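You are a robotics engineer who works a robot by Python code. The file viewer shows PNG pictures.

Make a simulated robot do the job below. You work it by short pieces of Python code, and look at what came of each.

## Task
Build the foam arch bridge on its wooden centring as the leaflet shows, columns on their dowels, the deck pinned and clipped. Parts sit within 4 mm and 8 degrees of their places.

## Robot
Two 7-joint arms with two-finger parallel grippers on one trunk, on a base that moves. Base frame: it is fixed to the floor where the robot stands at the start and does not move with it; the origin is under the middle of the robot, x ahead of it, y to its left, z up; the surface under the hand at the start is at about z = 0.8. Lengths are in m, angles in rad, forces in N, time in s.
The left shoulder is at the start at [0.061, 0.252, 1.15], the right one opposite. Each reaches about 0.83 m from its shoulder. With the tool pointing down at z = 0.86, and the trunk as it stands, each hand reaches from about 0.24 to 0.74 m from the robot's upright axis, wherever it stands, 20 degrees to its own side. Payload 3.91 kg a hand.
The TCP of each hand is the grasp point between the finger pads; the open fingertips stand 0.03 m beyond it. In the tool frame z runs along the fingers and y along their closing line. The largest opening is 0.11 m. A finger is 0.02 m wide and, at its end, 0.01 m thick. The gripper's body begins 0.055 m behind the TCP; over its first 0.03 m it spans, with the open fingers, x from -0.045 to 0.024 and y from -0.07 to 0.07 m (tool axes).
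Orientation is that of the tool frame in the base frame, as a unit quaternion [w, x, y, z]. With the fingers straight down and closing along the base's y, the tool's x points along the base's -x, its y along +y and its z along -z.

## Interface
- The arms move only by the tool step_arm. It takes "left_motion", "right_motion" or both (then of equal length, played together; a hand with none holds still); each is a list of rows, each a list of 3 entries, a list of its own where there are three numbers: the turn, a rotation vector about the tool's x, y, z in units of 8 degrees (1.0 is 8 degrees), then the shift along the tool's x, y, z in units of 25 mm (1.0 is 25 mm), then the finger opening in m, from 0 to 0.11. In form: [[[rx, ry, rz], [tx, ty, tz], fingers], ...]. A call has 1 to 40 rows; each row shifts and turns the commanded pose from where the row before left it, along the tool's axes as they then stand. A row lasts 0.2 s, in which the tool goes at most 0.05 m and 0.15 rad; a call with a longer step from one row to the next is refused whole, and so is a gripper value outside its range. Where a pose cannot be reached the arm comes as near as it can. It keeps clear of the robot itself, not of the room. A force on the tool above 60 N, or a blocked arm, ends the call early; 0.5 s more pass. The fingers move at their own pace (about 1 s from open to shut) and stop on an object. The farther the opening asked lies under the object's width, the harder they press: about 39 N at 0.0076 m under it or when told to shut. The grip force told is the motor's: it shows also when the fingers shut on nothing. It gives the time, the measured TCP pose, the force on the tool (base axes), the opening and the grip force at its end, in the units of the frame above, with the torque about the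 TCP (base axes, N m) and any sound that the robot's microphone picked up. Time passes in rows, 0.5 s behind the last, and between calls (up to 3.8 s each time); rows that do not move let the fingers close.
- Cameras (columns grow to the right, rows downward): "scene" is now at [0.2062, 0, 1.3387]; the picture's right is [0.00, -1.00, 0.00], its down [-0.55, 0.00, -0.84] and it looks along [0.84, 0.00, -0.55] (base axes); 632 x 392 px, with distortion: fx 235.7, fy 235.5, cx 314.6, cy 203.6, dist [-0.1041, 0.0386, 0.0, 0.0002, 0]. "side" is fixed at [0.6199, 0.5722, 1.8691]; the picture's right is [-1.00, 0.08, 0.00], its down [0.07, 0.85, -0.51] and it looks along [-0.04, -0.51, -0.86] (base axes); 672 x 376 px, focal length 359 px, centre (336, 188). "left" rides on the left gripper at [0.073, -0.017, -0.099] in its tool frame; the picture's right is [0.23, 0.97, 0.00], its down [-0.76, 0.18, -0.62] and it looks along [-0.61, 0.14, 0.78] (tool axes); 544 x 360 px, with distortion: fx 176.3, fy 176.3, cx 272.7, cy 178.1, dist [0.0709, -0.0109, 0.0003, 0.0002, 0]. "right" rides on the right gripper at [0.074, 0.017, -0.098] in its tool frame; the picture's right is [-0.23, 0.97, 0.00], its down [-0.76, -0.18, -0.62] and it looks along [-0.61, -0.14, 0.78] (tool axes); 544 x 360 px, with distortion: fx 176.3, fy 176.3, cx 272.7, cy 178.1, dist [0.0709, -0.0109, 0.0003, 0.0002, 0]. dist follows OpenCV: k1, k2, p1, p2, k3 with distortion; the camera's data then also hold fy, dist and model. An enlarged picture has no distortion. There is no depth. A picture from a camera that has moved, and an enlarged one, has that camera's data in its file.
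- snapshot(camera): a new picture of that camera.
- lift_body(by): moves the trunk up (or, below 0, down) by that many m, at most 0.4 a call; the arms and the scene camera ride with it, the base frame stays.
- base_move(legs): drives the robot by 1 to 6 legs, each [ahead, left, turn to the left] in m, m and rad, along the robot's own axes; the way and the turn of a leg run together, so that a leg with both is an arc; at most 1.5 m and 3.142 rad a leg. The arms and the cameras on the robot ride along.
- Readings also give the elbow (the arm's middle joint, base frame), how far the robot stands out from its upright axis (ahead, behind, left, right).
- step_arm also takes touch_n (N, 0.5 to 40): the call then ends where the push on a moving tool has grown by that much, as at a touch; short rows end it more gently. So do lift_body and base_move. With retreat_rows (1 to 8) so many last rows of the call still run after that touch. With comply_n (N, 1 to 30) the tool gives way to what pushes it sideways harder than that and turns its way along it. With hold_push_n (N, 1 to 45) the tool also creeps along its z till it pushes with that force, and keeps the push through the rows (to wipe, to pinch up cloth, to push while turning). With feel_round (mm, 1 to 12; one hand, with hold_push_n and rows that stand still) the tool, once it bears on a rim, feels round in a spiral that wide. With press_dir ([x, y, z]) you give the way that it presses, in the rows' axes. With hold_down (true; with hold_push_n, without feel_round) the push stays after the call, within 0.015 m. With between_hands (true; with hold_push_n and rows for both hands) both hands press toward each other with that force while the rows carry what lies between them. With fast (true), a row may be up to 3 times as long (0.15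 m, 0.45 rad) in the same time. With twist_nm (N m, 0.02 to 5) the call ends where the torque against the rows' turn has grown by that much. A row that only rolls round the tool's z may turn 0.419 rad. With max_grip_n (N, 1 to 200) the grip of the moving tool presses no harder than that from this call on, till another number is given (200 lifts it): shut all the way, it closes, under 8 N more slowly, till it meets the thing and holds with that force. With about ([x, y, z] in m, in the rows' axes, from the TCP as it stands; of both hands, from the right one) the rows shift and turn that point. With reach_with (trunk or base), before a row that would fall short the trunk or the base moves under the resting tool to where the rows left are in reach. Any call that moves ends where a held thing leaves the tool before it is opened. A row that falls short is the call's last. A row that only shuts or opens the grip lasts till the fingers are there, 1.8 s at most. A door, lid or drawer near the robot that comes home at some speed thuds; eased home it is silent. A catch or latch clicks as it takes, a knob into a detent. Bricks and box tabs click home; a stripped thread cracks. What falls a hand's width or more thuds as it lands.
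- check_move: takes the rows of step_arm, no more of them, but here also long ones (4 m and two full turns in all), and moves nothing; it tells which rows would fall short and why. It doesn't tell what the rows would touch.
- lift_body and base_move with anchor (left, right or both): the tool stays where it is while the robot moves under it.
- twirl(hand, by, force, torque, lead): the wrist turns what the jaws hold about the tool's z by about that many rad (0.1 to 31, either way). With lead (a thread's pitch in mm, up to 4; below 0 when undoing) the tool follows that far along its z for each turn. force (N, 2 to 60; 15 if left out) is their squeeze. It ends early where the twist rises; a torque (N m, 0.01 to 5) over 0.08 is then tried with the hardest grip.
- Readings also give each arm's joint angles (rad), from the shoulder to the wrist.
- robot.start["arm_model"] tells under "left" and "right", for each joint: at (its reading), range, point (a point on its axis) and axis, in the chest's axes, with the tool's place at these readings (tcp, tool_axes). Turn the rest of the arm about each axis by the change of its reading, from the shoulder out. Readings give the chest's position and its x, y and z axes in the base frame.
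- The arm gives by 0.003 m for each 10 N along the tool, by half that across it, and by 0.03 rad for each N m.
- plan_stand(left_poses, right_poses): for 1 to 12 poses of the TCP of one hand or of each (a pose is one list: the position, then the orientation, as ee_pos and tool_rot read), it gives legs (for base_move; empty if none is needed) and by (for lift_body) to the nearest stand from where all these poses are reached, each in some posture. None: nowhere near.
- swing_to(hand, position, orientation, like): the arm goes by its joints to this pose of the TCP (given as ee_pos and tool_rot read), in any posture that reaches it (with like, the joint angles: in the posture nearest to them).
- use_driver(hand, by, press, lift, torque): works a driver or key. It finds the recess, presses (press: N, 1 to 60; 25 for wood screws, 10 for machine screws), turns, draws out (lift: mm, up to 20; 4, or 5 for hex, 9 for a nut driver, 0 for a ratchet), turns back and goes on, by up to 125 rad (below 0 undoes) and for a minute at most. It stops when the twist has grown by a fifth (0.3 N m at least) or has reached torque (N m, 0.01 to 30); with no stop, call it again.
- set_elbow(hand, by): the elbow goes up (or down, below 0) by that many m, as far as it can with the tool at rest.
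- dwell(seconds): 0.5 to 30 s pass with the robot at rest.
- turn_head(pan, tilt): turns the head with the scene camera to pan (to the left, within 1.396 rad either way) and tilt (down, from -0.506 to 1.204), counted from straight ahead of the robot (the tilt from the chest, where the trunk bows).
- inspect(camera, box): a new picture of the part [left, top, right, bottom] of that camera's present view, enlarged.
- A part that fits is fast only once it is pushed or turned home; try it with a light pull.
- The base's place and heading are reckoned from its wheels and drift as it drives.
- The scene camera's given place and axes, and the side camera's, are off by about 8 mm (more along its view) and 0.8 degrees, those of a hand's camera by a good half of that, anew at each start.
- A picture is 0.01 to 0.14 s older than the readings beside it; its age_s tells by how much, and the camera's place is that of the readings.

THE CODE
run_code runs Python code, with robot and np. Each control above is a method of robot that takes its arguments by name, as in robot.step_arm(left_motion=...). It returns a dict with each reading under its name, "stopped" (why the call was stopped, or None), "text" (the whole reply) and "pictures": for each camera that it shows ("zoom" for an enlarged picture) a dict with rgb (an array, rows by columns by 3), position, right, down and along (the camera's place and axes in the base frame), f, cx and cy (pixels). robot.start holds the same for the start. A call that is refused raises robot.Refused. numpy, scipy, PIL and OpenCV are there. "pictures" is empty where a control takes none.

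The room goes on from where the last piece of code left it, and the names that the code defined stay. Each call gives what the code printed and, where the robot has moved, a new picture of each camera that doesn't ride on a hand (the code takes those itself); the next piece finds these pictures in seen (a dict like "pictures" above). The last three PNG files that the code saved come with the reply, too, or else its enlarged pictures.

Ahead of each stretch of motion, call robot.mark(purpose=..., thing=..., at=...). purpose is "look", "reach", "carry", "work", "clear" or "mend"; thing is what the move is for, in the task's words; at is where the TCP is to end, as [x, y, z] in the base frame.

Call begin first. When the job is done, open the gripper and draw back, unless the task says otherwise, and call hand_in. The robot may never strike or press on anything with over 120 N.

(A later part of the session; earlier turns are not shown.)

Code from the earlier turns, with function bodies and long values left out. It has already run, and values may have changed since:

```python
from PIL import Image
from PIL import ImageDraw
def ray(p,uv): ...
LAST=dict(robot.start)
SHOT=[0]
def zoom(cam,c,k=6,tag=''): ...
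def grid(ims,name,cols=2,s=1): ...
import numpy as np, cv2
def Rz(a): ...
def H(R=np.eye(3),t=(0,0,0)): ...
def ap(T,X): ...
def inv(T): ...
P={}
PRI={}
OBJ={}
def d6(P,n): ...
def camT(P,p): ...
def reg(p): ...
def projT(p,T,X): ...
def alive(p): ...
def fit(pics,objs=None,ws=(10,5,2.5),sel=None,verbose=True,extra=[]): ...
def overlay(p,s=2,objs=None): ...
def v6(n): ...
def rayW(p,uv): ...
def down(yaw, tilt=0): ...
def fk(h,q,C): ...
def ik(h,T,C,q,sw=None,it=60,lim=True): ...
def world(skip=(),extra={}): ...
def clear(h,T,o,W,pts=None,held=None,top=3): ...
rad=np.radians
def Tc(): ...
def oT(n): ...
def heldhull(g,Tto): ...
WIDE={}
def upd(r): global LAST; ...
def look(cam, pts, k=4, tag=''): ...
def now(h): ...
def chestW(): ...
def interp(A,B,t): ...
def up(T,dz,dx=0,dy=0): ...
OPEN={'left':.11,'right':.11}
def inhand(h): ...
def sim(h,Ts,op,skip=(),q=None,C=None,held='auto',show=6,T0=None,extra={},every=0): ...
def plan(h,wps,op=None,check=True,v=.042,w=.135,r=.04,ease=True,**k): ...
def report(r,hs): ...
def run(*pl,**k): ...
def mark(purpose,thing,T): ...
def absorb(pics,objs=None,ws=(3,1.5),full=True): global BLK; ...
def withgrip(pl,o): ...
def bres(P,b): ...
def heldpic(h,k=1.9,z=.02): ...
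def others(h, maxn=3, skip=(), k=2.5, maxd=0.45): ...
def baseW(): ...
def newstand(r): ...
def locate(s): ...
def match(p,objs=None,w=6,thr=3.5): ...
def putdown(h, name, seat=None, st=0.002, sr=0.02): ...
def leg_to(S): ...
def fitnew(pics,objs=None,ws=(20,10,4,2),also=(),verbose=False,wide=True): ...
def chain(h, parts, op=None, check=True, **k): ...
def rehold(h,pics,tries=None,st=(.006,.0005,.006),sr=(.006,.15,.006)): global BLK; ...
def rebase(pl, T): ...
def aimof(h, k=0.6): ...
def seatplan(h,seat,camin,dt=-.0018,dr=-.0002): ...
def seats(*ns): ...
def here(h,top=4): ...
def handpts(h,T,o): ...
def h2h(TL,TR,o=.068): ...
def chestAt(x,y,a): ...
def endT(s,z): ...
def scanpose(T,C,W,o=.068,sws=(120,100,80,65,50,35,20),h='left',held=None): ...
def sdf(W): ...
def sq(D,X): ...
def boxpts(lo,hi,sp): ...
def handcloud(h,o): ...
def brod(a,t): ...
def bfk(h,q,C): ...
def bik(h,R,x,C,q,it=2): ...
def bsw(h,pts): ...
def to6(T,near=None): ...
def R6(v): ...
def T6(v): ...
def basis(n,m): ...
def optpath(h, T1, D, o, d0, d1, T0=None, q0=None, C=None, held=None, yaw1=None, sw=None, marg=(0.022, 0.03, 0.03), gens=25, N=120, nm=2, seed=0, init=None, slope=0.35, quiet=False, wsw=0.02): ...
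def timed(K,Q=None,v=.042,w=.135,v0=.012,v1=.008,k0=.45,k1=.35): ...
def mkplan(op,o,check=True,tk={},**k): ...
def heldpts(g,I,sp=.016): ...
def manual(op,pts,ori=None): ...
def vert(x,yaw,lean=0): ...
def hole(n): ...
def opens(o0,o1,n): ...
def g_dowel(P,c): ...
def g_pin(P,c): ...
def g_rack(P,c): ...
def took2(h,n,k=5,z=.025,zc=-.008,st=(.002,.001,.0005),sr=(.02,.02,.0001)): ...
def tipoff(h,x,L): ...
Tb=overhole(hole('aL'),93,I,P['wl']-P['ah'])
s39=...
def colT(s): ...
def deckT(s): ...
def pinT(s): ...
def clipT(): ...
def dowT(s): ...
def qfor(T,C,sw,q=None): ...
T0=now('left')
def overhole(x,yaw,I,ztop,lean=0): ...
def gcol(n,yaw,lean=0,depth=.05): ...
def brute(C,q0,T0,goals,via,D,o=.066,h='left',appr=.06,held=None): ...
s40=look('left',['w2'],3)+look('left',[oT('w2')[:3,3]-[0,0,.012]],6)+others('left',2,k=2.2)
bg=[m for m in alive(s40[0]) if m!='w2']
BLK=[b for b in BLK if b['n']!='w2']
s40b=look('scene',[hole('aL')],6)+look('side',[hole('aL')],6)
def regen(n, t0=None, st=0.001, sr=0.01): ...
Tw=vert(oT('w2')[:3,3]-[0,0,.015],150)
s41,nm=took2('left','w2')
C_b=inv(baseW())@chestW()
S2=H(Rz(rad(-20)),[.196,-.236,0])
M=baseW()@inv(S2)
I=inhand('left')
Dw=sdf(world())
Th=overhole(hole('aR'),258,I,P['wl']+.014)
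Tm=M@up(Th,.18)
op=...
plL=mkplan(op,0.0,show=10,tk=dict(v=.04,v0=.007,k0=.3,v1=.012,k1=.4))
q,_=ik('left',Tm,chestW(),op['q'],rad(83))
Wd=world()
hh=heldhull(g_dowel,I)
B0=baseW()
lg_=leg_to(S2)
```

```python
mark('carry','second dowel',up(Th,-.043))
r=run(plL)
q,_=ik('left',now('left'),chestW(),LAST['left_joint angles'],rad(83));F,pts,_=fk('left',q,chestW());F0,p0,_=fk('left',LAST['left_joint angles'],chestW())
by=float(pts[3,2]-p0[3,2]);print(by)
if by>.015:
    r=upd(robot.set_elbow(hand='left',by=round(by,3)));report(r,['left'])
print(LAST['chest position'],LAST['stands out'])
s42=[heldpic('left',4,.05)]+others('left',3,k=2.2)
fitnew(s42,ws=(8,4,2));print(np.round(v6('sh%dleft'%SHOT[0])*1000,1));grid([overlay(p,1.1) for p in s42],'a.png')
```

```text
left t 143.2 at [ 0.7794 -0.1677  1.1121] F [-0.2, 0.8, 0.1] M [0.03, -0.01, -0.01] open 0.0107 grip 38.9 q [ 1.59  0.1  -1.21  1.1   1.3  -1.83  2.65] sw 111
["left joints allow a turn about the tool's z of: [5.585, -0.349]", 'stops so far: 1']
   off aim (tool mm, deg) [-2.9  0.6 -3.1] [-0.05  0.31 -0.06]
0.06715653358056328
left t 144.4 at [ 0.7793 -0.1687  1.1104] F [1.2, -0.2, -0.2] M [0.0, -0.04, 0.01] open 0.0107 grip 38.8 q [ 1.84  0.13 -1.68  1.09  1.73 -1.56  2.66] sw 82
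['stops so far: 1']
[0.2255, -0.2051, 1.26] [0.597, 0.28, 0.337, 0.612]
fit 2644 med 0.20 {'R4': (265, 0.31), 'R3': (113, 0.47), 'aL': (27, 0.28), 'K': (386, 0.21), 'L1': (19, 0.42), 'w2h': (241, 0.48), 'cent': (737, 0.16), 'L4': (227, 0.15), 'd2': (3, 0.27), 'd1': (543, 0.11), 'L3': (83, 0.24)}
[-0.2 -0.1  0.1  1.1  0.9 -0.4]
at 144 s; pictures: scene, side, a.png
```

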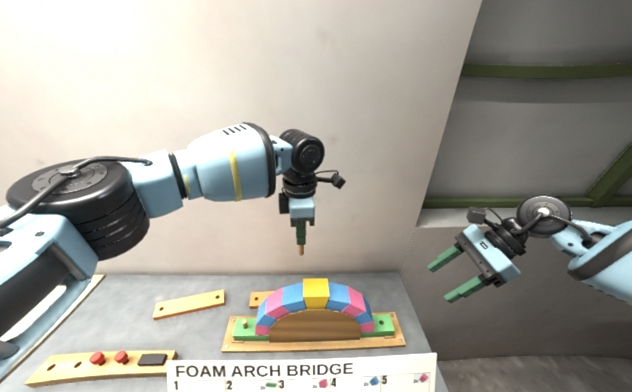

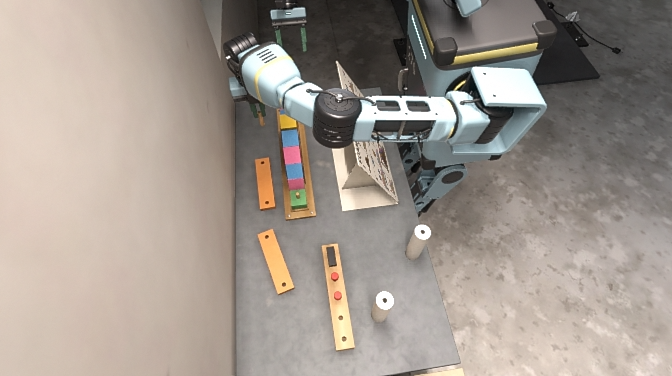

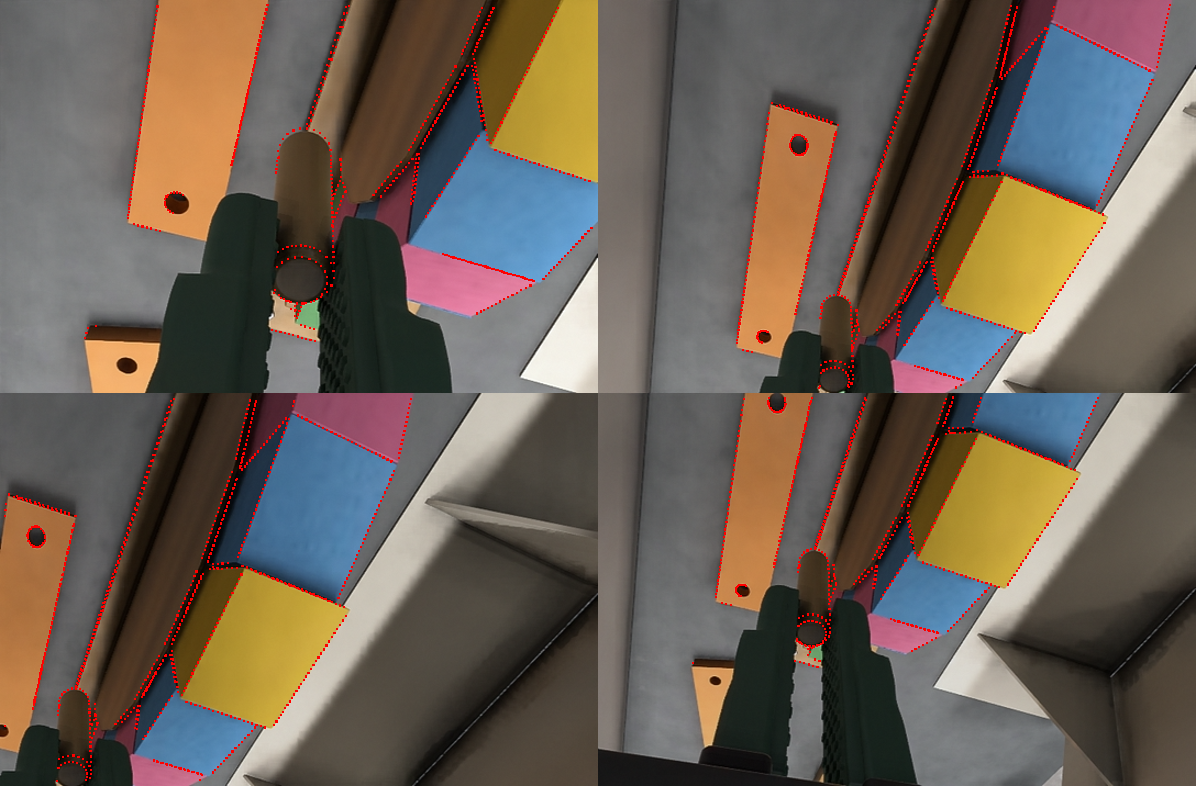

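```python
s42+=look('scene',[oT(nm)[:3,3]-[0,0,.03]],6)+look('side',[oT(nm)[:3,3]-[0,0,.03]],6)
fitnew(s42,ws=(4,2),also=(nm,));absorb(s41+s42,ws=(1.5,));print(np.round(inhand('left'),4))
z1=zoom('side',(430,175),4);z2=zoom('side',(400,90),4)
def drawpts(p,Xs,s=1.3):
    reg(p);im=Image.fromarray(p['rgb']).resize((int(p['rgb'].shape[1]*s),int(p['rgb'].shape[0]*s)));d=ImageDraw.Draw(im)
    for X,c in Xs:
        for x,y in projT(p,camT(P,p),np.array(X))*s: d.ellipse([x-1.5,y-1.5,x+1.5,y+1.5],fill=c)
    return im
ys=np.linspace(-.5,.2,40);a=np.linspace(0,2*np.pi,80)
Xs=[(np.c_[.311-.05*ys,ys,0*ys+.803],'red'),(np.c_[.239+.28*np.cos(a),-.2045+.28*np.sin(a),0*a+.2],'lime')]
grid([drawpts(z1,Xs),drawpts(z2,Xs),overlay(s42[-2],1.3),overlay(s42[-1],1.3)],'a.png')
```

```text
fit 2998 med 0.18 {'R4': (265, 0.22), 'R3': (112, 0.43), 'aL': (26, 0.2), 'K': (427, 0.15), 'L1': (20, 0.39), 'w2h': (345, 0.28), 'cent': (855, 0.19), 'L4': (294, 0.22), 'd2': (3, 0.24), 'd1': (542, 0.1), 'L3': (109, 0.33)}
n 129039 par 789 med 0.16 <1px 0.967
[[-0.8681  0.4963  0.0052  0.0011]
 [ 0.4963  0.8681 -0.0078 -0.    ]
 [-0.0084 -0.0042 -1.      0.0162]
 [ 0.      0.      0.      1.    ]]
at 144 s; pictures: a.png
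```

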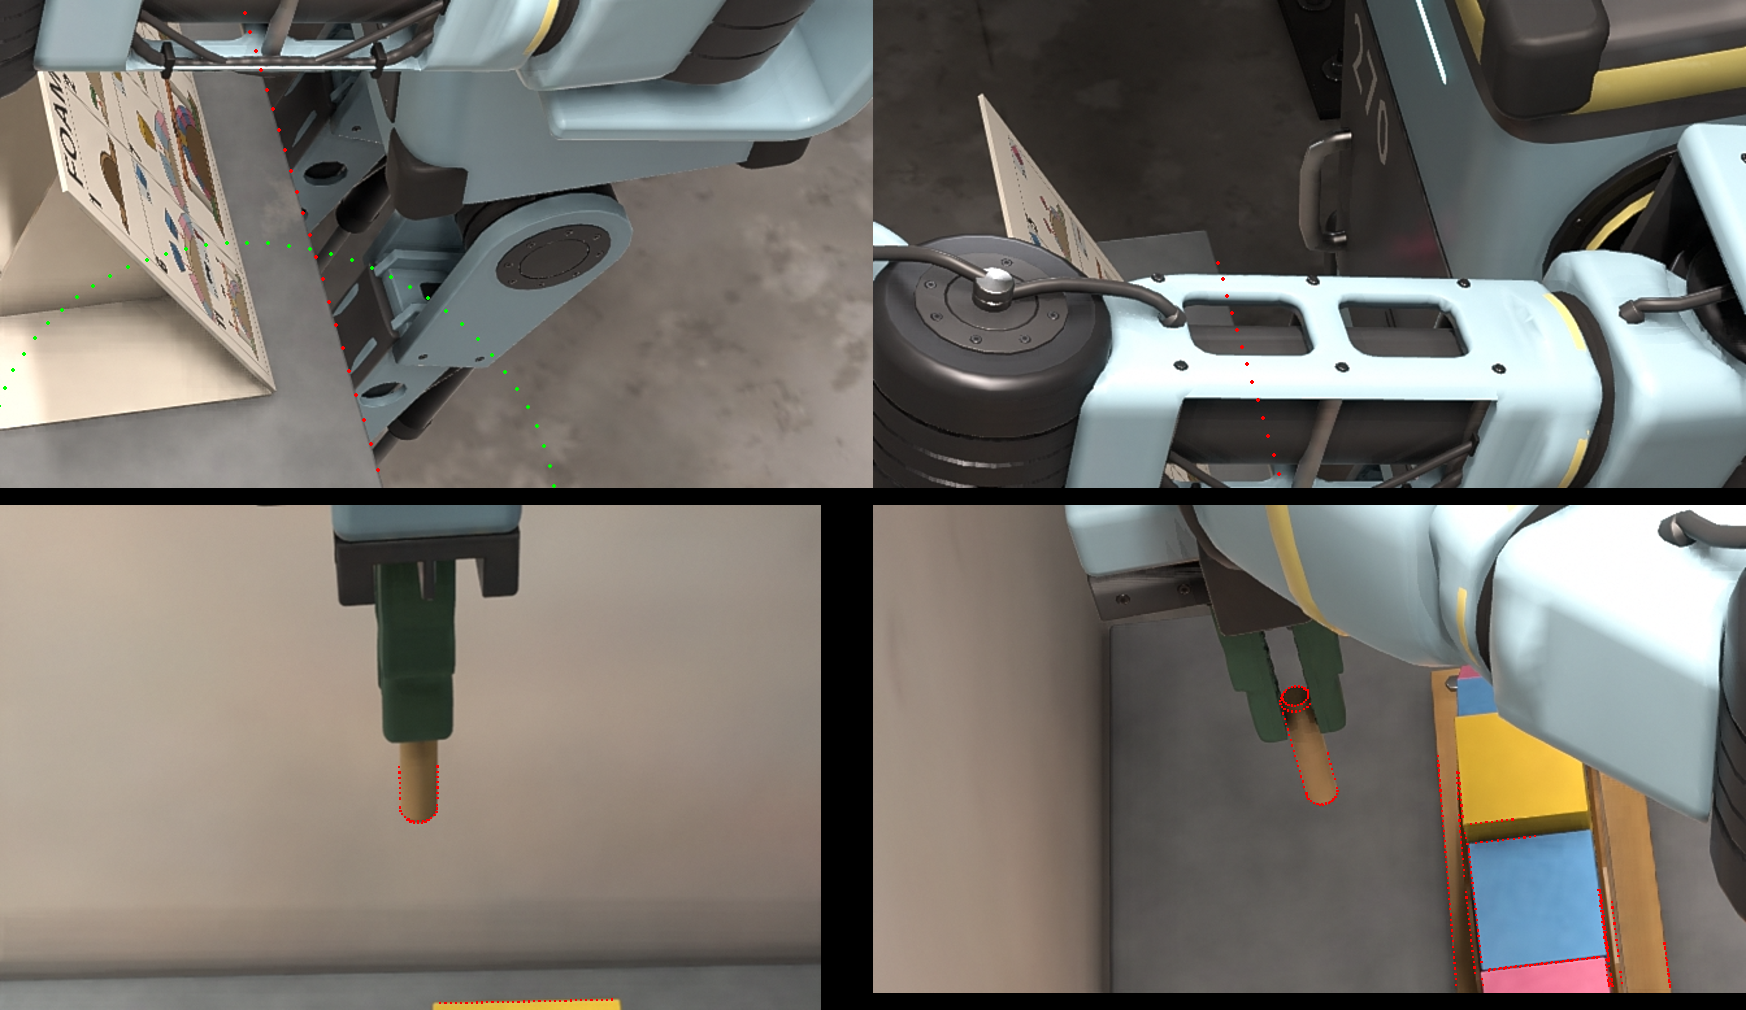

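```python
q_=rayW(z1,None);B0=baseW()
for half in(.12,.16,.2):
    print('half width',half)
    for nme,uv in(('hip',(553,257)),('thigh a',(480,240)),('thigh b',(395,335)),('corner',(400,210))):
        d=ray(q_,np.array(uv)/1.3);d=d[1] if isinstance(d,tuple) else d;o=q_['position'];X=o+d*((B0[1,3]+half-o[1])/d[1]);Y=ap(S2@inv(B0),X)
        print('  ',nme,np.round(X,3),'gap now %.3f'%(.311-.05*X[1]-X[0]),'after %.3f'%(.311-.05*Y[1]-Y[0]))
```

```text
half width 0.12
Traceback (most recent call last):
  File "code125", line 5, in <module>
    d=ray(q_,np.array(uv)/1.3);d=d[1] if isinstance(d,tuple) else d;o=q_['position'];X=o+d*((B0[1,3]+half-o[1])/d[1]);Y=ap(S2@inv(B0),X)
                                                                                                                ~^^^
IndexError: index 1 is out of bounds for axis 0 with size 1
at 144 s; pictures: none, as the robot has not moved
```

```python
for half in(.12,.16,.2):
    print('half width',half)
    for nme,uv in(('hip',(553,257)),('thigh a',(480,240)),('thigh b',(395,335)),('corner',(400,210))):
        d=np.ravel(ray(q_,np.array(uv)/1.3));o=np.array(q_['position']);X=o+d*((B0[1,3]+half-o[1])/d[1]);Y=ap(S2@inv(B0),X)
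        print('  ',nme,np.round(X,3),'gap now %.3f'%(.311-.05*X[1]-X[0]),'after %.3f'%(.311-.05*Y[1]-Y[0]))
```

```text
half width 0.12
   hip [ 0.146 -0.085  0.781] gap now 0.169 after 0.165
   thigh a [ 0.205 -0.085  0.811] gap now 0.110 after 0.111
   thigh b [ 0.239 -0.085  0.689] gap now 0.077 after 0.080
   corner [ 0.269 -0.085  0.857] gap now 0.046 after 0.052
half width 0.16
   hip [ 0.175 -0.045  0.848] gap now 0.138 after 0.123
   thigh a [ 0.231 -0.045  0.876] gap now 0.083 after 0.072
   thigh b [ 0.262 -0.045  0.762] gap now 0.051 after 0.043
   corner [ 0.291 -0.045  0.919] gap now 0.022 after 0.016
half width 0.2
   hip [ 0.205 -0.005  0.914] gap now 0.107 after 0.080
   thigh a [ 0.256 -0.005  0.941] gap now 0.055 after 0.033
   thigh b [ 0.285 -0.005  0.834] gap now 0.026 after 0.006
   corner [ 0.312 -0.005  0.981] gap now -0.001 after -0.019
at 144 s; pictures: none, as the robot has not moved
```

```python
newstand(robot.base_move(legs=[leg_to(S2)]));report(LAST,['left','right']);print(LAST['chest position'],LAST['chest axes'])
Xh=hole('aR')
s43=[WIDE[SHOT[0]]['left']]+others('left',3,k=2.2)+look('scene',['K','aL','aR'],5)+others('right',1,k=2.5,maxd=1)
locate(s43)
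grid([overlay(p,1.1) for p in s43],'a.png');print(np.round(now('left')[:3,3],4),Th[:3,3])
```

```text
None [0.2029, -0.2334, -0.335] 146.3
left t 146.3 at [ 0.7186 -0.3766  1.1109] F [1.0, -0.6, 1.1] M [0.03, 0.0, 0.03] open 0.0107 grip 39.1 q [ 1.84  0.13 -1.67  1.09  1.73 -1.56  2.66] sw 82
right t 146.3 at [ 0.5202 -0.6388  1.0826] F [-0.6, -0.5, -0.3] M [-0.01, -0.03, 0.0] open 0.068 grip 0.1 q [ 1.26  1.11 -1.09  1.73 -1.14  1.35 -1.09] sw 101
['stops so far: 1']
[0.184, -0.2309, 1.2613] [[0.9366, -0.3259, -0.1288], [0.3287, 0.9444, 0.0003], [0.1215, -0.0426, 0.9917]]
[ 0.0025  0.003  -0.0002 -0.0006 -0.0006 -0.0046] [array([ 0.3, -0.9, -1.1,  0.7,  1.7, -0.3]), array([ 0.5, -0.7,  0.5,  0.6,  0.3,  0. ]), array([0.5, 1.1, 0.4, 1.2, 0.8, 1. ])]
n 132421 par 813 med 0.162 <1px 0.967
base [ 0.2043 -0.2313] -19.462305266364538
[ 0.7181 -0.3808  1.1125] [ 0.7165 -0.3894  0.9291]
at 146 s; pictures: scene, side, a.png
```

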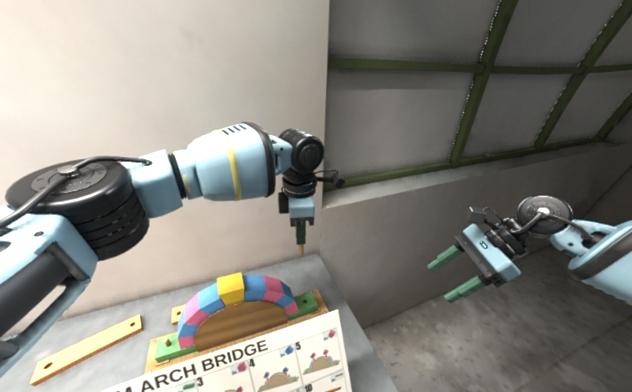

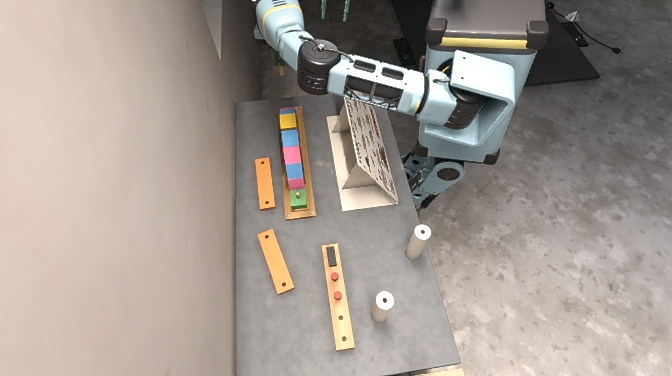

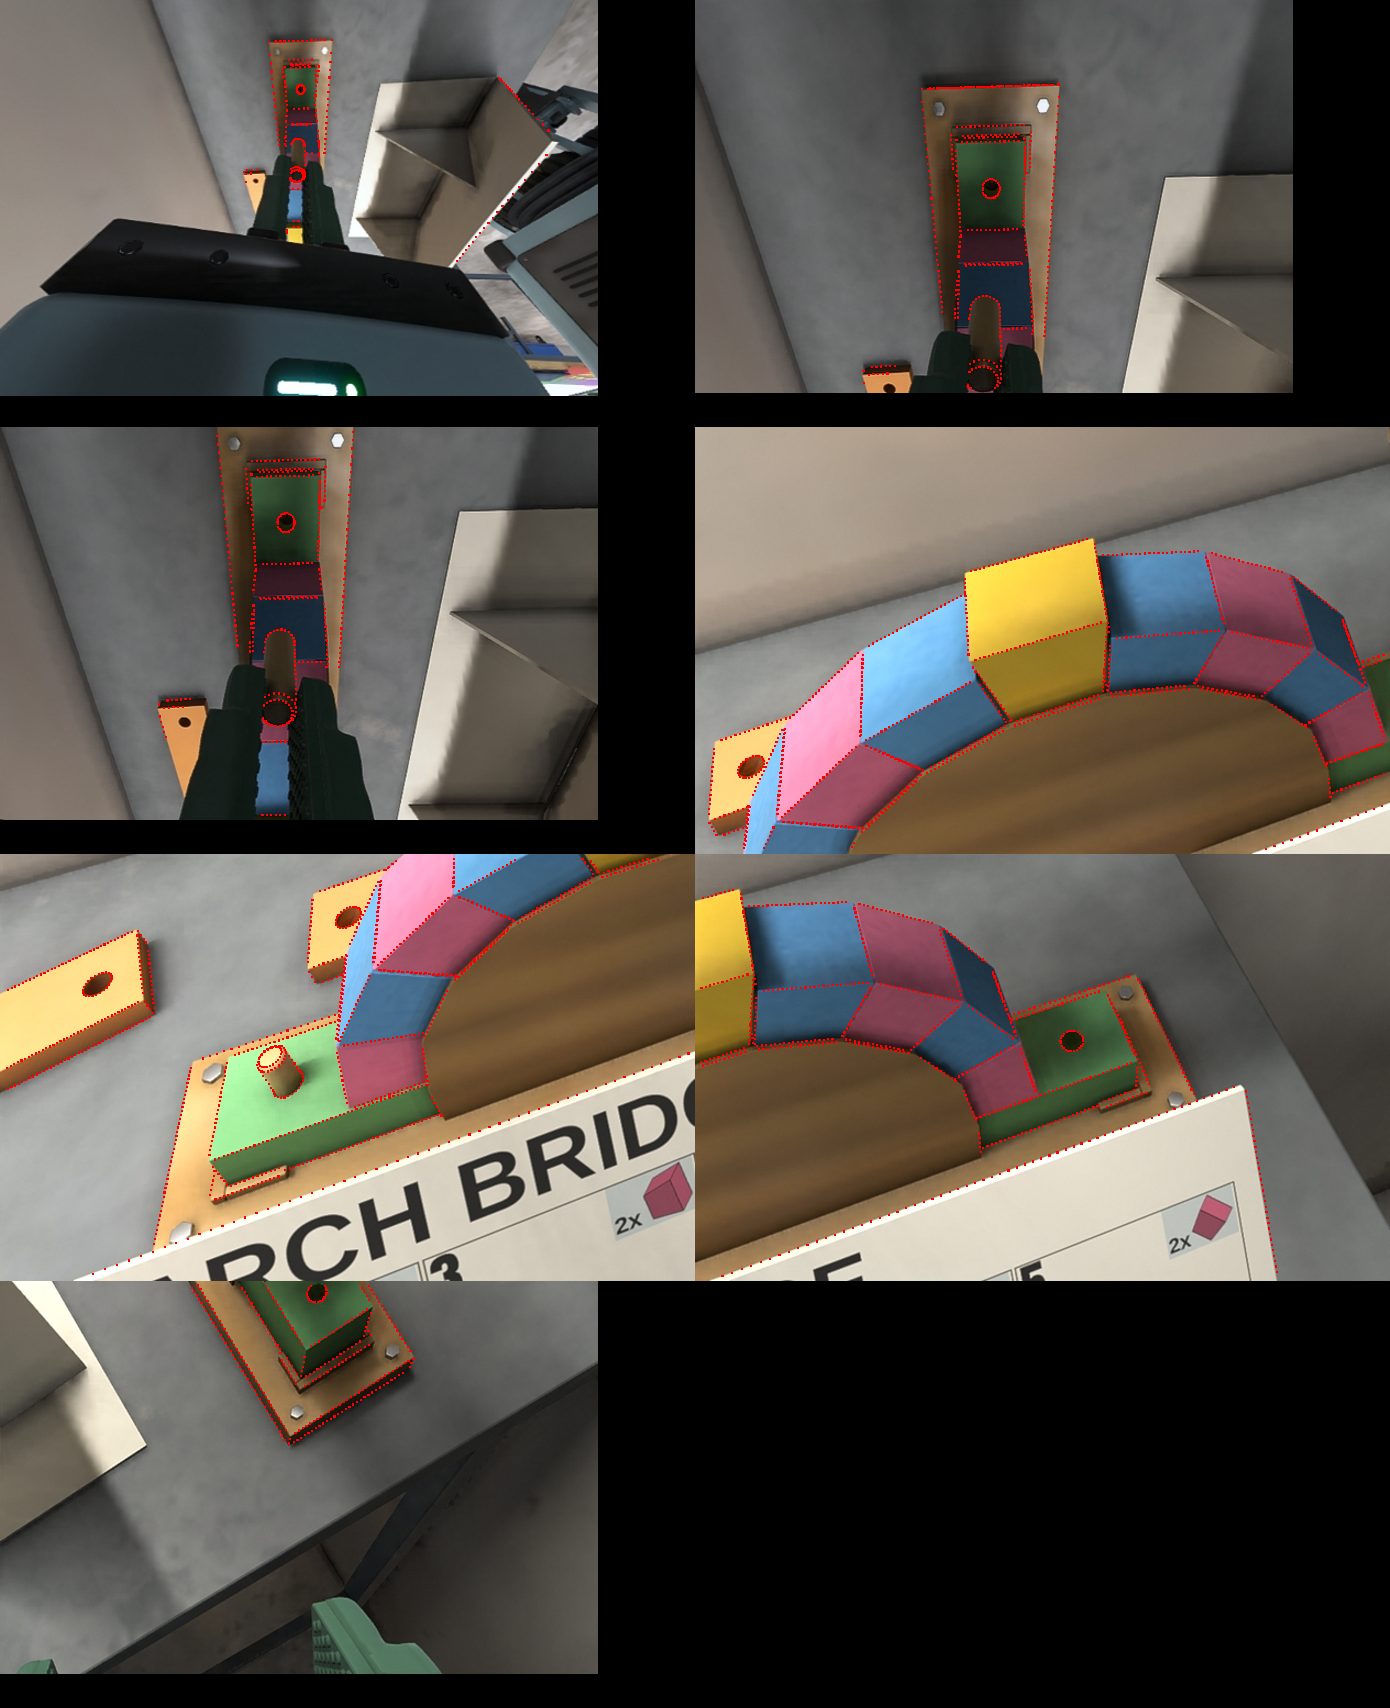

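```python
I=inhand('left');Xh=hole('aR');Th=overhole(Xh,261,I,P['wl']+.012)
plL=plan('left',[up(Th,.07),Th],v=.032,r=.02,show=8)
sim('left',plL['Ts']+[up(Th,-.02),up(Th,-.0415)],0.0,show=10)
r=run(plL)
s44=[heldpic('left',4,.05),heldpic('left',2.2,.05)]+look('left',[Xh],6)+others('left',1,k=2.2,skip=('aR',))+look('scene',[Xh+[0,0,.02]],6)+look('right',[Xh+[0,0,.0]],5)
fitnew(s44,ws=(10,5,2));print(np.round(v6('sh%dleft'%SHOT[0])*1000,1));tipoff('left',Xh,P['wl'])
grid([overlay(p,1.2) for p in s44],'a.png')
```

```text
left 8 rows; ik err 0.0000, limit margin 0.30 (J7 row 3), max dq 0.05, swivel [81, 81, 81, 81, 81, 81, 81, 81] 81 q [ 1.55  0.05 -1.8   0.95  1.58 -1.28  2.67]
    held/aR 12@7, tip/R1 23@7, held/R1 24@7, tip/R2 25@7, held/R2 32@5, held/cent 37@7, back/R3 43@7, back/R2 46@7
    every row is in reach
left 10 rows; ik err 0.0000, limit margin 0.30 (J7 row 3), max dq 0.06, swivel [81, 81, 81, 81, 81, 81, 81, 81, 81, 81] 81 q [ 1.47  0.01 -1.82  0.85  1.56 -1.23  2.62]
    held/aR -4@8, held/cent 1@9, tip/aR 12@9, held/table 12@9, back/R2 13@9, tip/R1 15@9, back/R3 17@9, fin/R2 21@9, held/R1 23@8, tip/R2 25@7
left t 148.2 at [ 0.7159 -0.3869  0.9241] F [-0.3, 0.0, 0.4] M [-0.01, 0.0, 0.01] open 0.0107 grip 39.3 q [ 1.53  0.06 -1.78  0.96  1.55 -1.3   2.66] sw 83
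["left joints allow a turn about the tool's z of: [5.585, -0.349]", 'stops so far: 1']
   off aim (tool mm, deg) [-1.9  0.7  2.5] [-0.19 -0.06  0.16]
fit 2052 med 0.32 {'leaf': (57, 0.16), 'R4': (40, 0.4), 'R3': (46, 0.45), 'R1': (56, 0.48), 'w2h': (271, 0.27), 'cent': (911, 0.37), 'aR': (598, 0.23), 'R2': (73, 0.86)}
[-0.1 -0.7  0.4 -0.1  0.6  0.5]
tip - hole (mm, world) [0.14 2.04 9.05] axis tilt deg [ 0.19 -0.06]
at 148 s; pictures: scene, side, a.png
```

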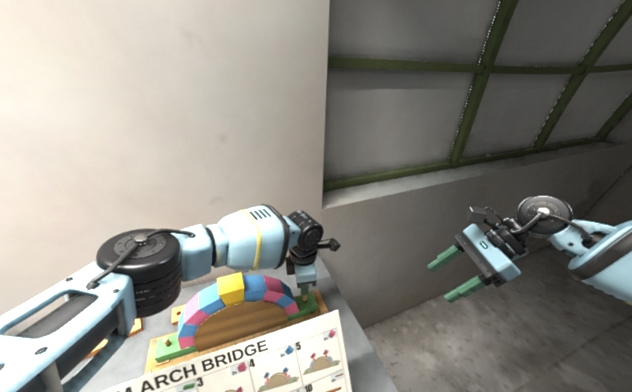

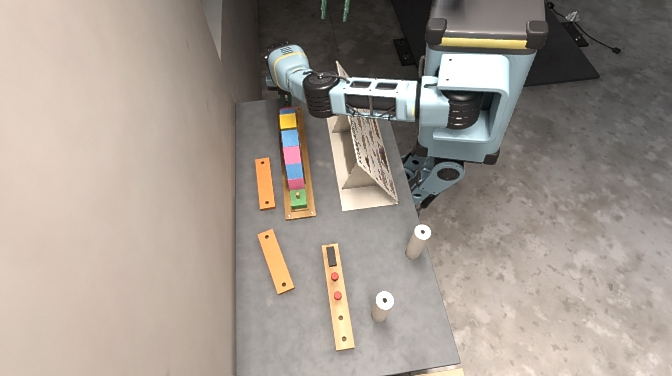

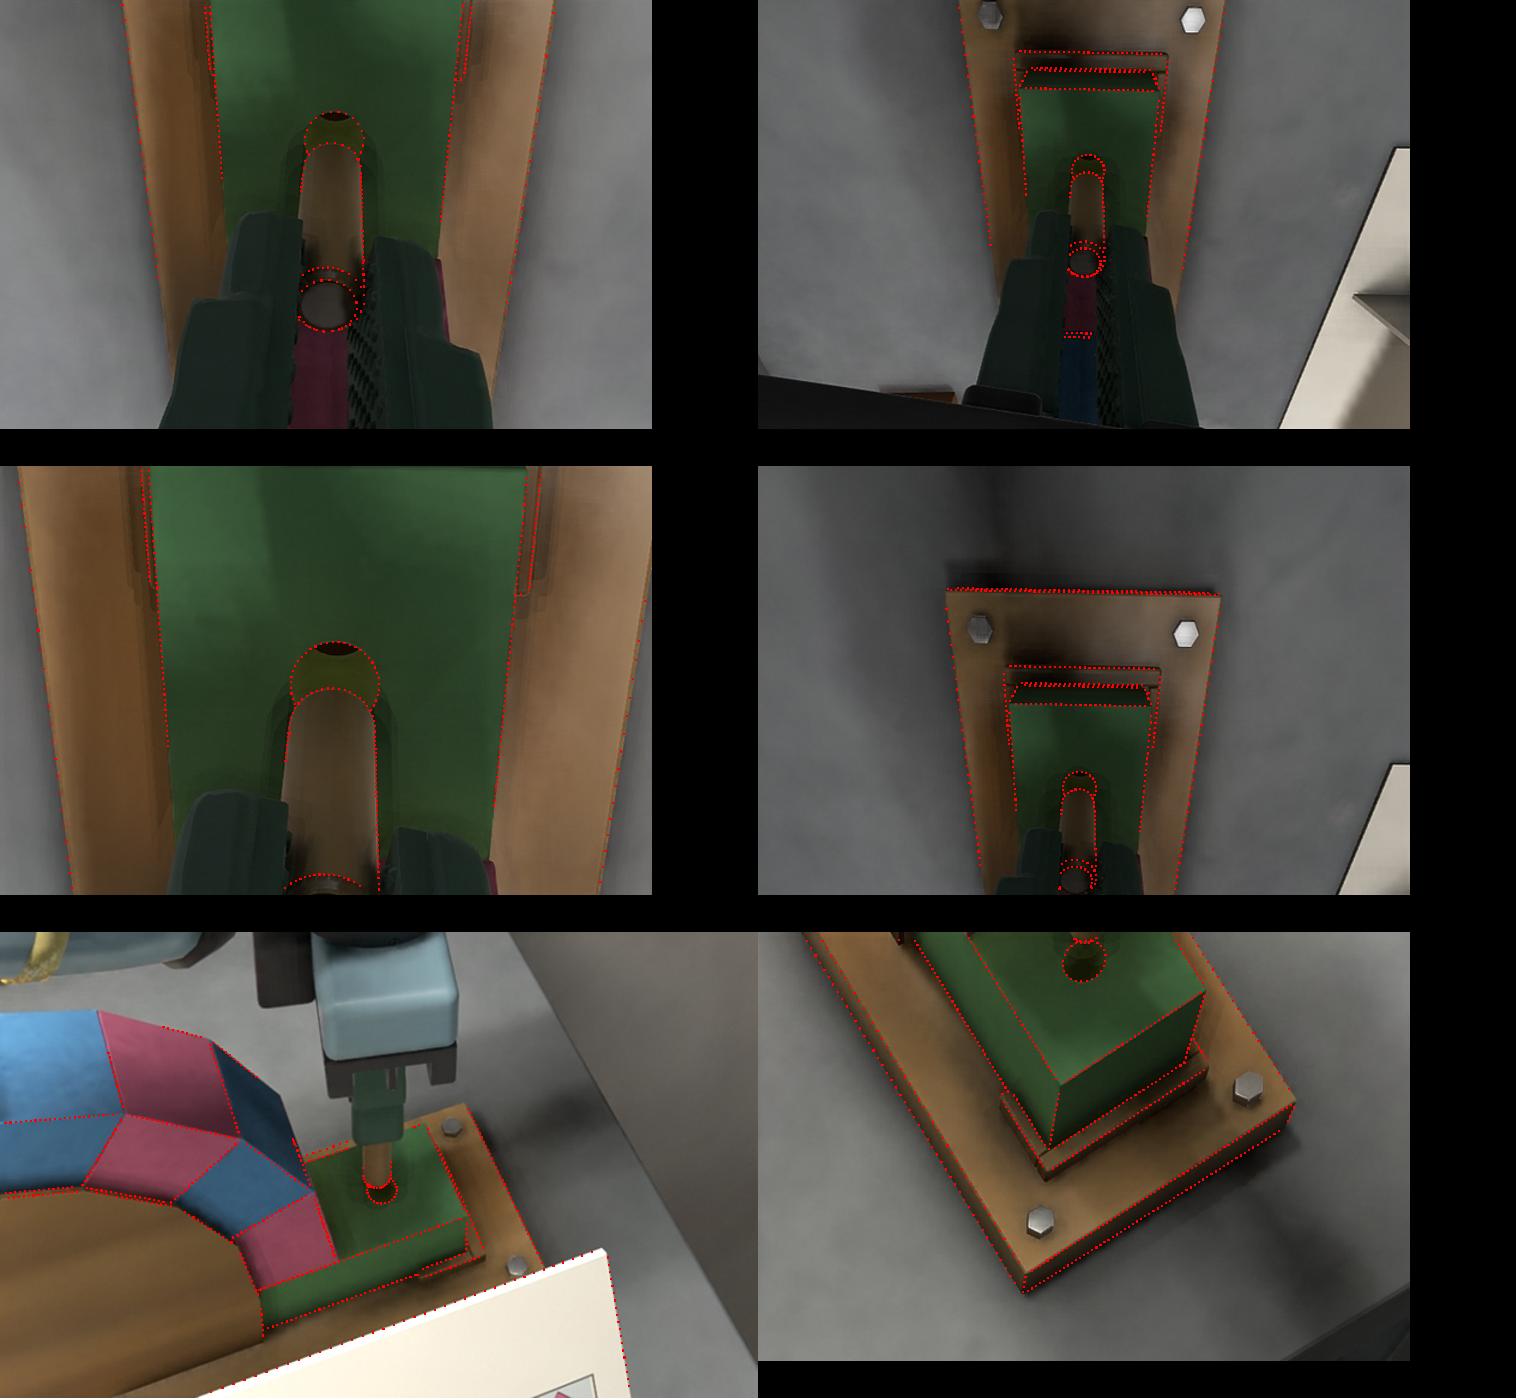

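```python
absorb(s44,ws=(2,1.5));Xh=hole('aR');tipoff('left',Xh,P['wl'])
I=inhand('left');Tb=overhole(Xh,261,I,P['wl']-P['ah'])
plL=chain('left',[([up(Tb,.0355)],.002,.001),([up(Tb,-.003)],.0045,.001)],check=False);print(len(plL['rows']))
mark('work','second dowel',Tb)
r=run(plL,touch_n=14)
s45=[heldpic('left',4,.03),heldpic('left',2.2,.03)]+others('left',2,k=2.2)+look('scene',[Xh+[0,0,.02]],6)+look('right',[Xh],5)
fitnew(s45,ws=(8,4,2));print(np.round(v6('sh%dleft'%SHOT[0])*1000,1));tipoff('left',Xh,P['wl'])
grid([overlay(p,1.2) for p in s45[:2]+s45[-2:]],'a.png')
```

```text
n 134467 par 831 med 0.164 <1px 0.966
n 134442 par 831 med 0.164 <1px 0.966
tip - hole (mm, world) [0.17 2.   9.1 ] axis tilt deg [ 0.12 -0.01]
15
left t 151.5 at [ 0.7158 -0.3897  0.8868] F [-0.4, 0.1, 3.2] M [0.04, 0.01, 0.01] open 0.0107 grip 38.8 q [ 1.47  0.01 -1.82  0.84  1.55 -1.23  2.63] sw 82
["left joints allow a turn about the tool's z of: [5.585, -0.349]", 'stops so far: 1']
   off aim (tool mm, deg) [ 0.8  0.3 -4.7] [ 0.35  0.01 -0.4 ]
fit 1445 med 0.38 {'leaf': (56, 0.13), 'R4': (6, 0.71), 'R3': (18, 0.1), 'R1': (34, 0.51), 'w2h': (139, 0.35), 'cent': (833, 0.35), 'aR': (327, 0.62), 'R2': (32, 0.91)}
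[ 0.8 -0.6  1.3  0.2  0.5  0.8]
tip - hole (mm, world) [  0.5   -1.69 -29.02] axis tilt deg [-0.35  0.1 ]
at 152 s; pictures: scene, side, a.png
```

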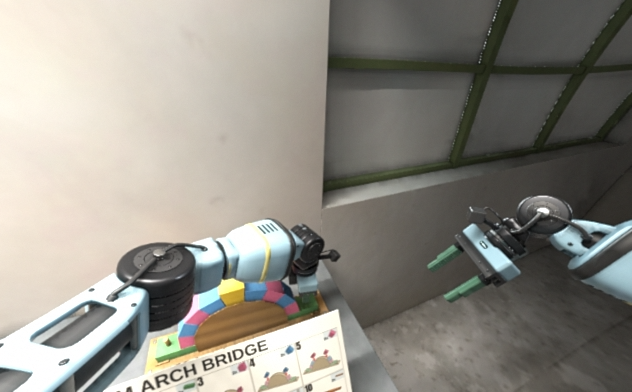

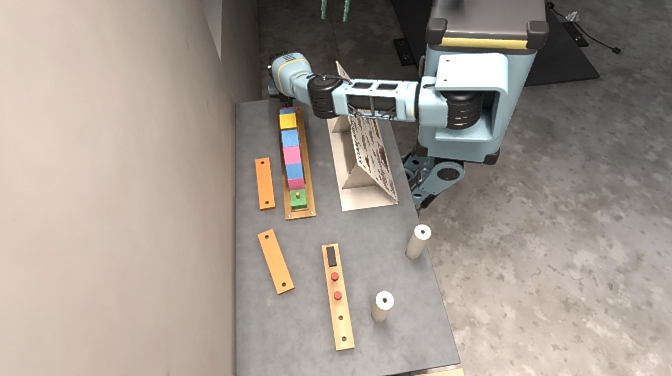

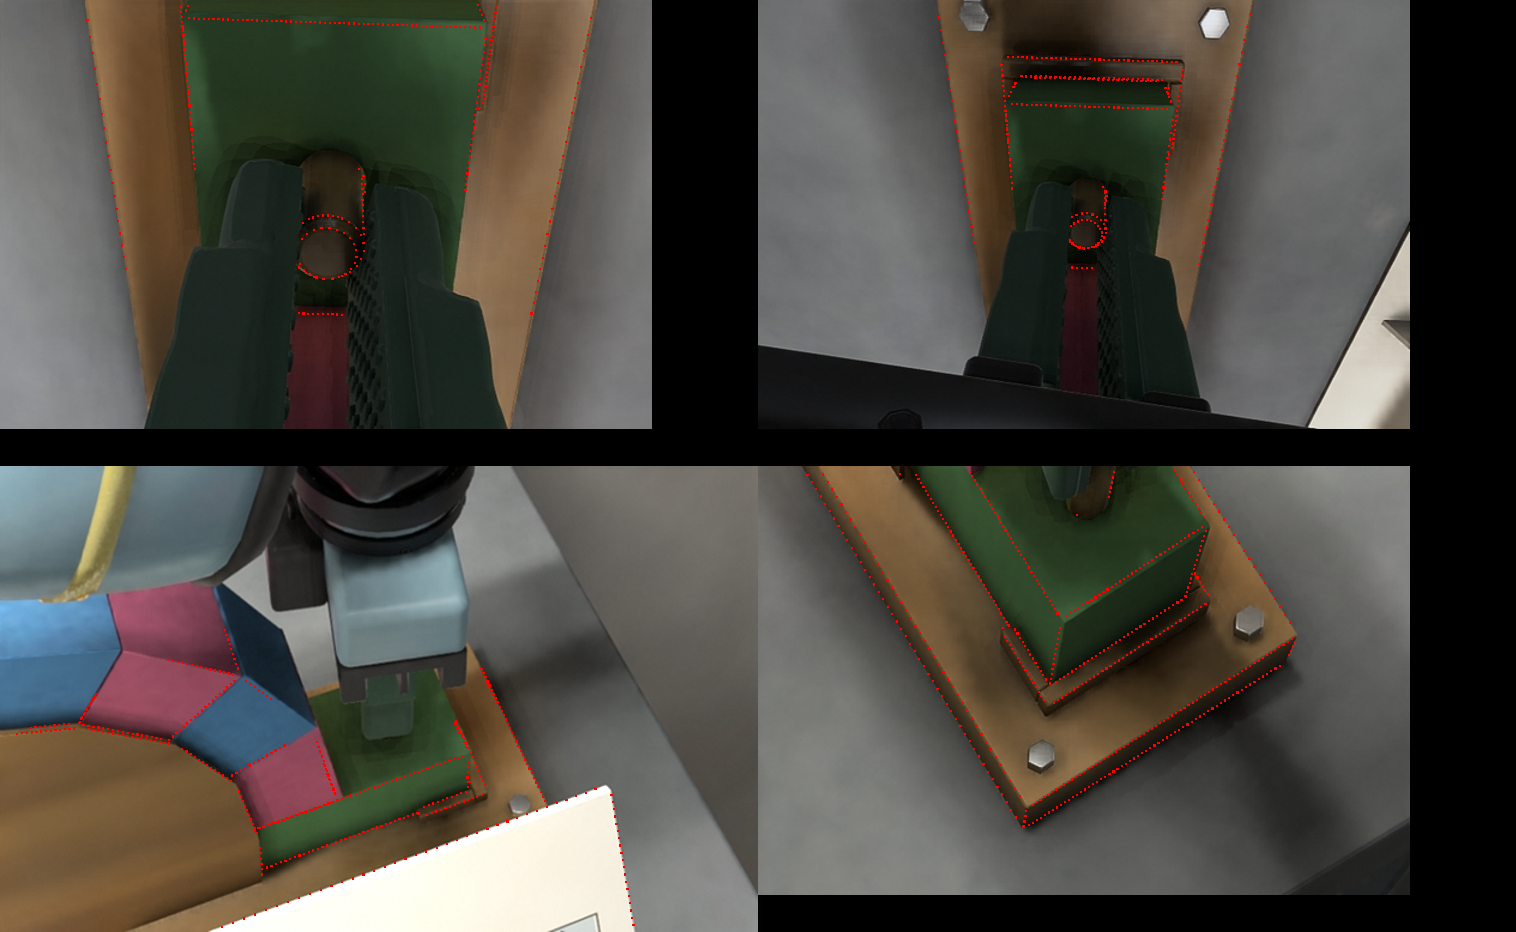

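```python
RS=('aR','R1','R2','R3')
for n in RS: regen(n,st=.0015)
bg=[m for m in alive(s45[0]) if m not in RS];fitnew(s45,bg,ws=(6,3,2))
fit(s45,RS,ws=(10,6,3,2),sel=lambda k:k.split('.')[0] in RS);absorb(s45,ws=(2,1.5));seats(*RS)
Xh=hole('aR');print(ap(inv(Tc()),Xh));tipoff('left',Xh,P['wl']);print(here('left'))
grid([overlay(p,1.2) for p in s45[:2]+s45[-2:]],'a.png')
```

```text
fit 1032 med 0.29 {'leaf': (55, 0.08), 'w2h': (140, 0.35), 'R4': (6, 0.23), 'cent': (831, 0.31)}
n 543 par 24 med 0.317 <1px 0.834
n 552 par 24 med 0.29 <1px 0.899
n 521 par 24 med 0.224 <1px 0.975
n 516 par 24 med 0.227 <1px 0.977
n 135983 par 873 med 0.165 <1px 0.966
n 135979 par 873 med 0.164 <1px 0.966
aR [0.6 0.3 1.2] [-0.2  0.1  0. ] | R1 [ 0.2 -0.3  3.3] [-0.1  0.1 -0.1] | R2 [ 0.1 -1.2  2.9] [ 0.3  0.1 -0. ] | R3 [ 1.4 -0.8  0.8] [0.1 0.2 0.1] | 
[-0.186  -0.0004  0.0419]
tip - hole (mm, world) [  0.39  -0.33 -29.64] axis tilt deg [-0.33 -0.01]
[(47, 'elbow', 'leaf'), (50, 'fore', 'K'), (56, 'upper', 'leaf'), (60, 'fore', 'R4')]
at 152 s; pictures: a.png
```

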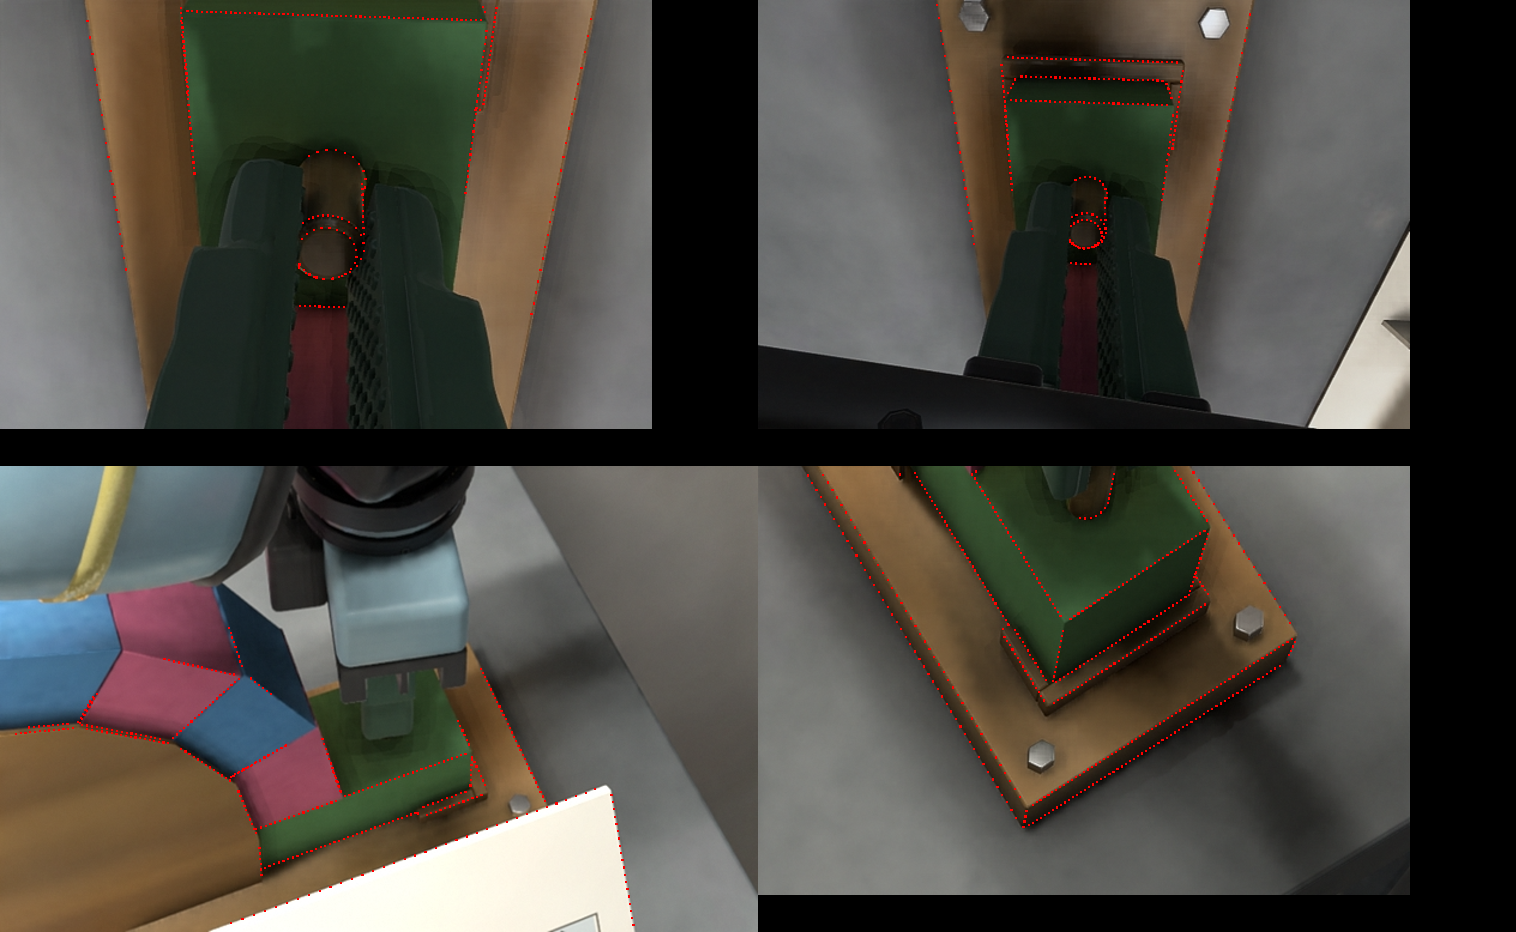

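```python
zp=look('scene',['R1'],6)+look('scene',['L1'],6)
print({n:np.round(np.median(np.abs(np.concatenate([bres(P,b) for p in zp for b in match(p,[n],3)]))),2) for n in('R1','R2','R3','L1','L2','aL','cent')})
def pushpose(n,zloc,lean,yaw,gap):
    # both fingertips' lower edge on the outer face of wedge n, at zloc up along the arch from its middle, gap before it
    Tn=oT(n);X=ap(Tn,[-zloc,0,P['wh']+gap]);c=ap(inv(Tc()),X);c[1]=0;X=ap(Tc(),c);R=down(rad(yaw),rad(lean))
    return H(R,X-R@[-.0105,0,.029])
T0=now('left');print(np.round(ap(inv(Tc()),ap(T0,[0,0,.03])),4))
EXR={'DR':(g_dowel,oT(nm) if False else OBJ[nm]['T'](P,WIDE[SHOT[0]]['left']))}
for lean in(0,4,7):
    A=pushpose('R1',-.007,lean,273,.003);B=pushpose('R1',-.007,lean,273,-.0045);print(lean,np.round(ap(inv(Tc()),ap(B,[-.0105,0,.03])),4))
    plL=chain('left',[([A],.006,.001),([B],.002,.001)],op=.022,held=None,extra=EXR,show=8)
grid([overlay(p,1.3) for p in zp],'a.png')
```

```text
{'R1': np.float64(0.2), 'R2': np.float64(0.23), 'R3': np.float64(0.11), 'L1': np.float64(1.13), 'L2': np.float64(1.45), 'aL': np.float64(1.07), 'cent': np.float64(0.27)}
[-0.1854 -0.0008  0.0533]
0 [-0.1503  0.      0.0598]
left 11 rows; ik err 0.0000, limit margin 0.13 (J7 row 10), max dq 0.07, swivel [82, 82, 81, 81, 81, 81, 81, 81, 81, 81, 81] 81 q [ 1.49  0.1  -1.82  0.99  1.54 -1.24  2.88]
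    tip/R1 -4@10, fin/R2 0@9, tip/DR 4@0, back/R3 5@9, back/R2 9@2, tip/aR 12@0, body/R2 14@9, body/R3 16@10
    every row is in reach
4 [-0.1503  0.      0.0598]
left 11 rows; ik err 0.0000, limit margin 0.15 (J7 row 10), max dq 0.06, swivel [82, 81, 81, 81, 81, 80, 80, 80, 80, 80, 80] 80 q [ 1.49  0.04 -1.83  0.9   1.55 -1.3   2.85]
    tip/R1 -3@8, fin/R2 2@10, tip/DR 4@1, tip/aR 11@0, back/R3 11@9, back/R2 11@10, body/R2 19@9, body/R3 22@9
    every row is in reach
7 [-0.1502  0.      0.0598]
left 11 rows; ik err 0.0000, limit margin 0.17 (J7 row 10), max dq 0.05, swivel [81, 81, 80, 80, 80, 80, 80, 80, 80, 80, 80] 80 q [ 1.49 -0.01 -1.85  0.82  1.56 -1.34  2.83]
    tip/R1 -3@8, tip/DR 4@1, fin/R2 4@9, tip/aR 11@0, back/R2 13@0, back/R3 15@9, body/R2 23@10, body/R3 26@10
    every row is in reach
at 152 s; pictures: scene, side, a.png
```

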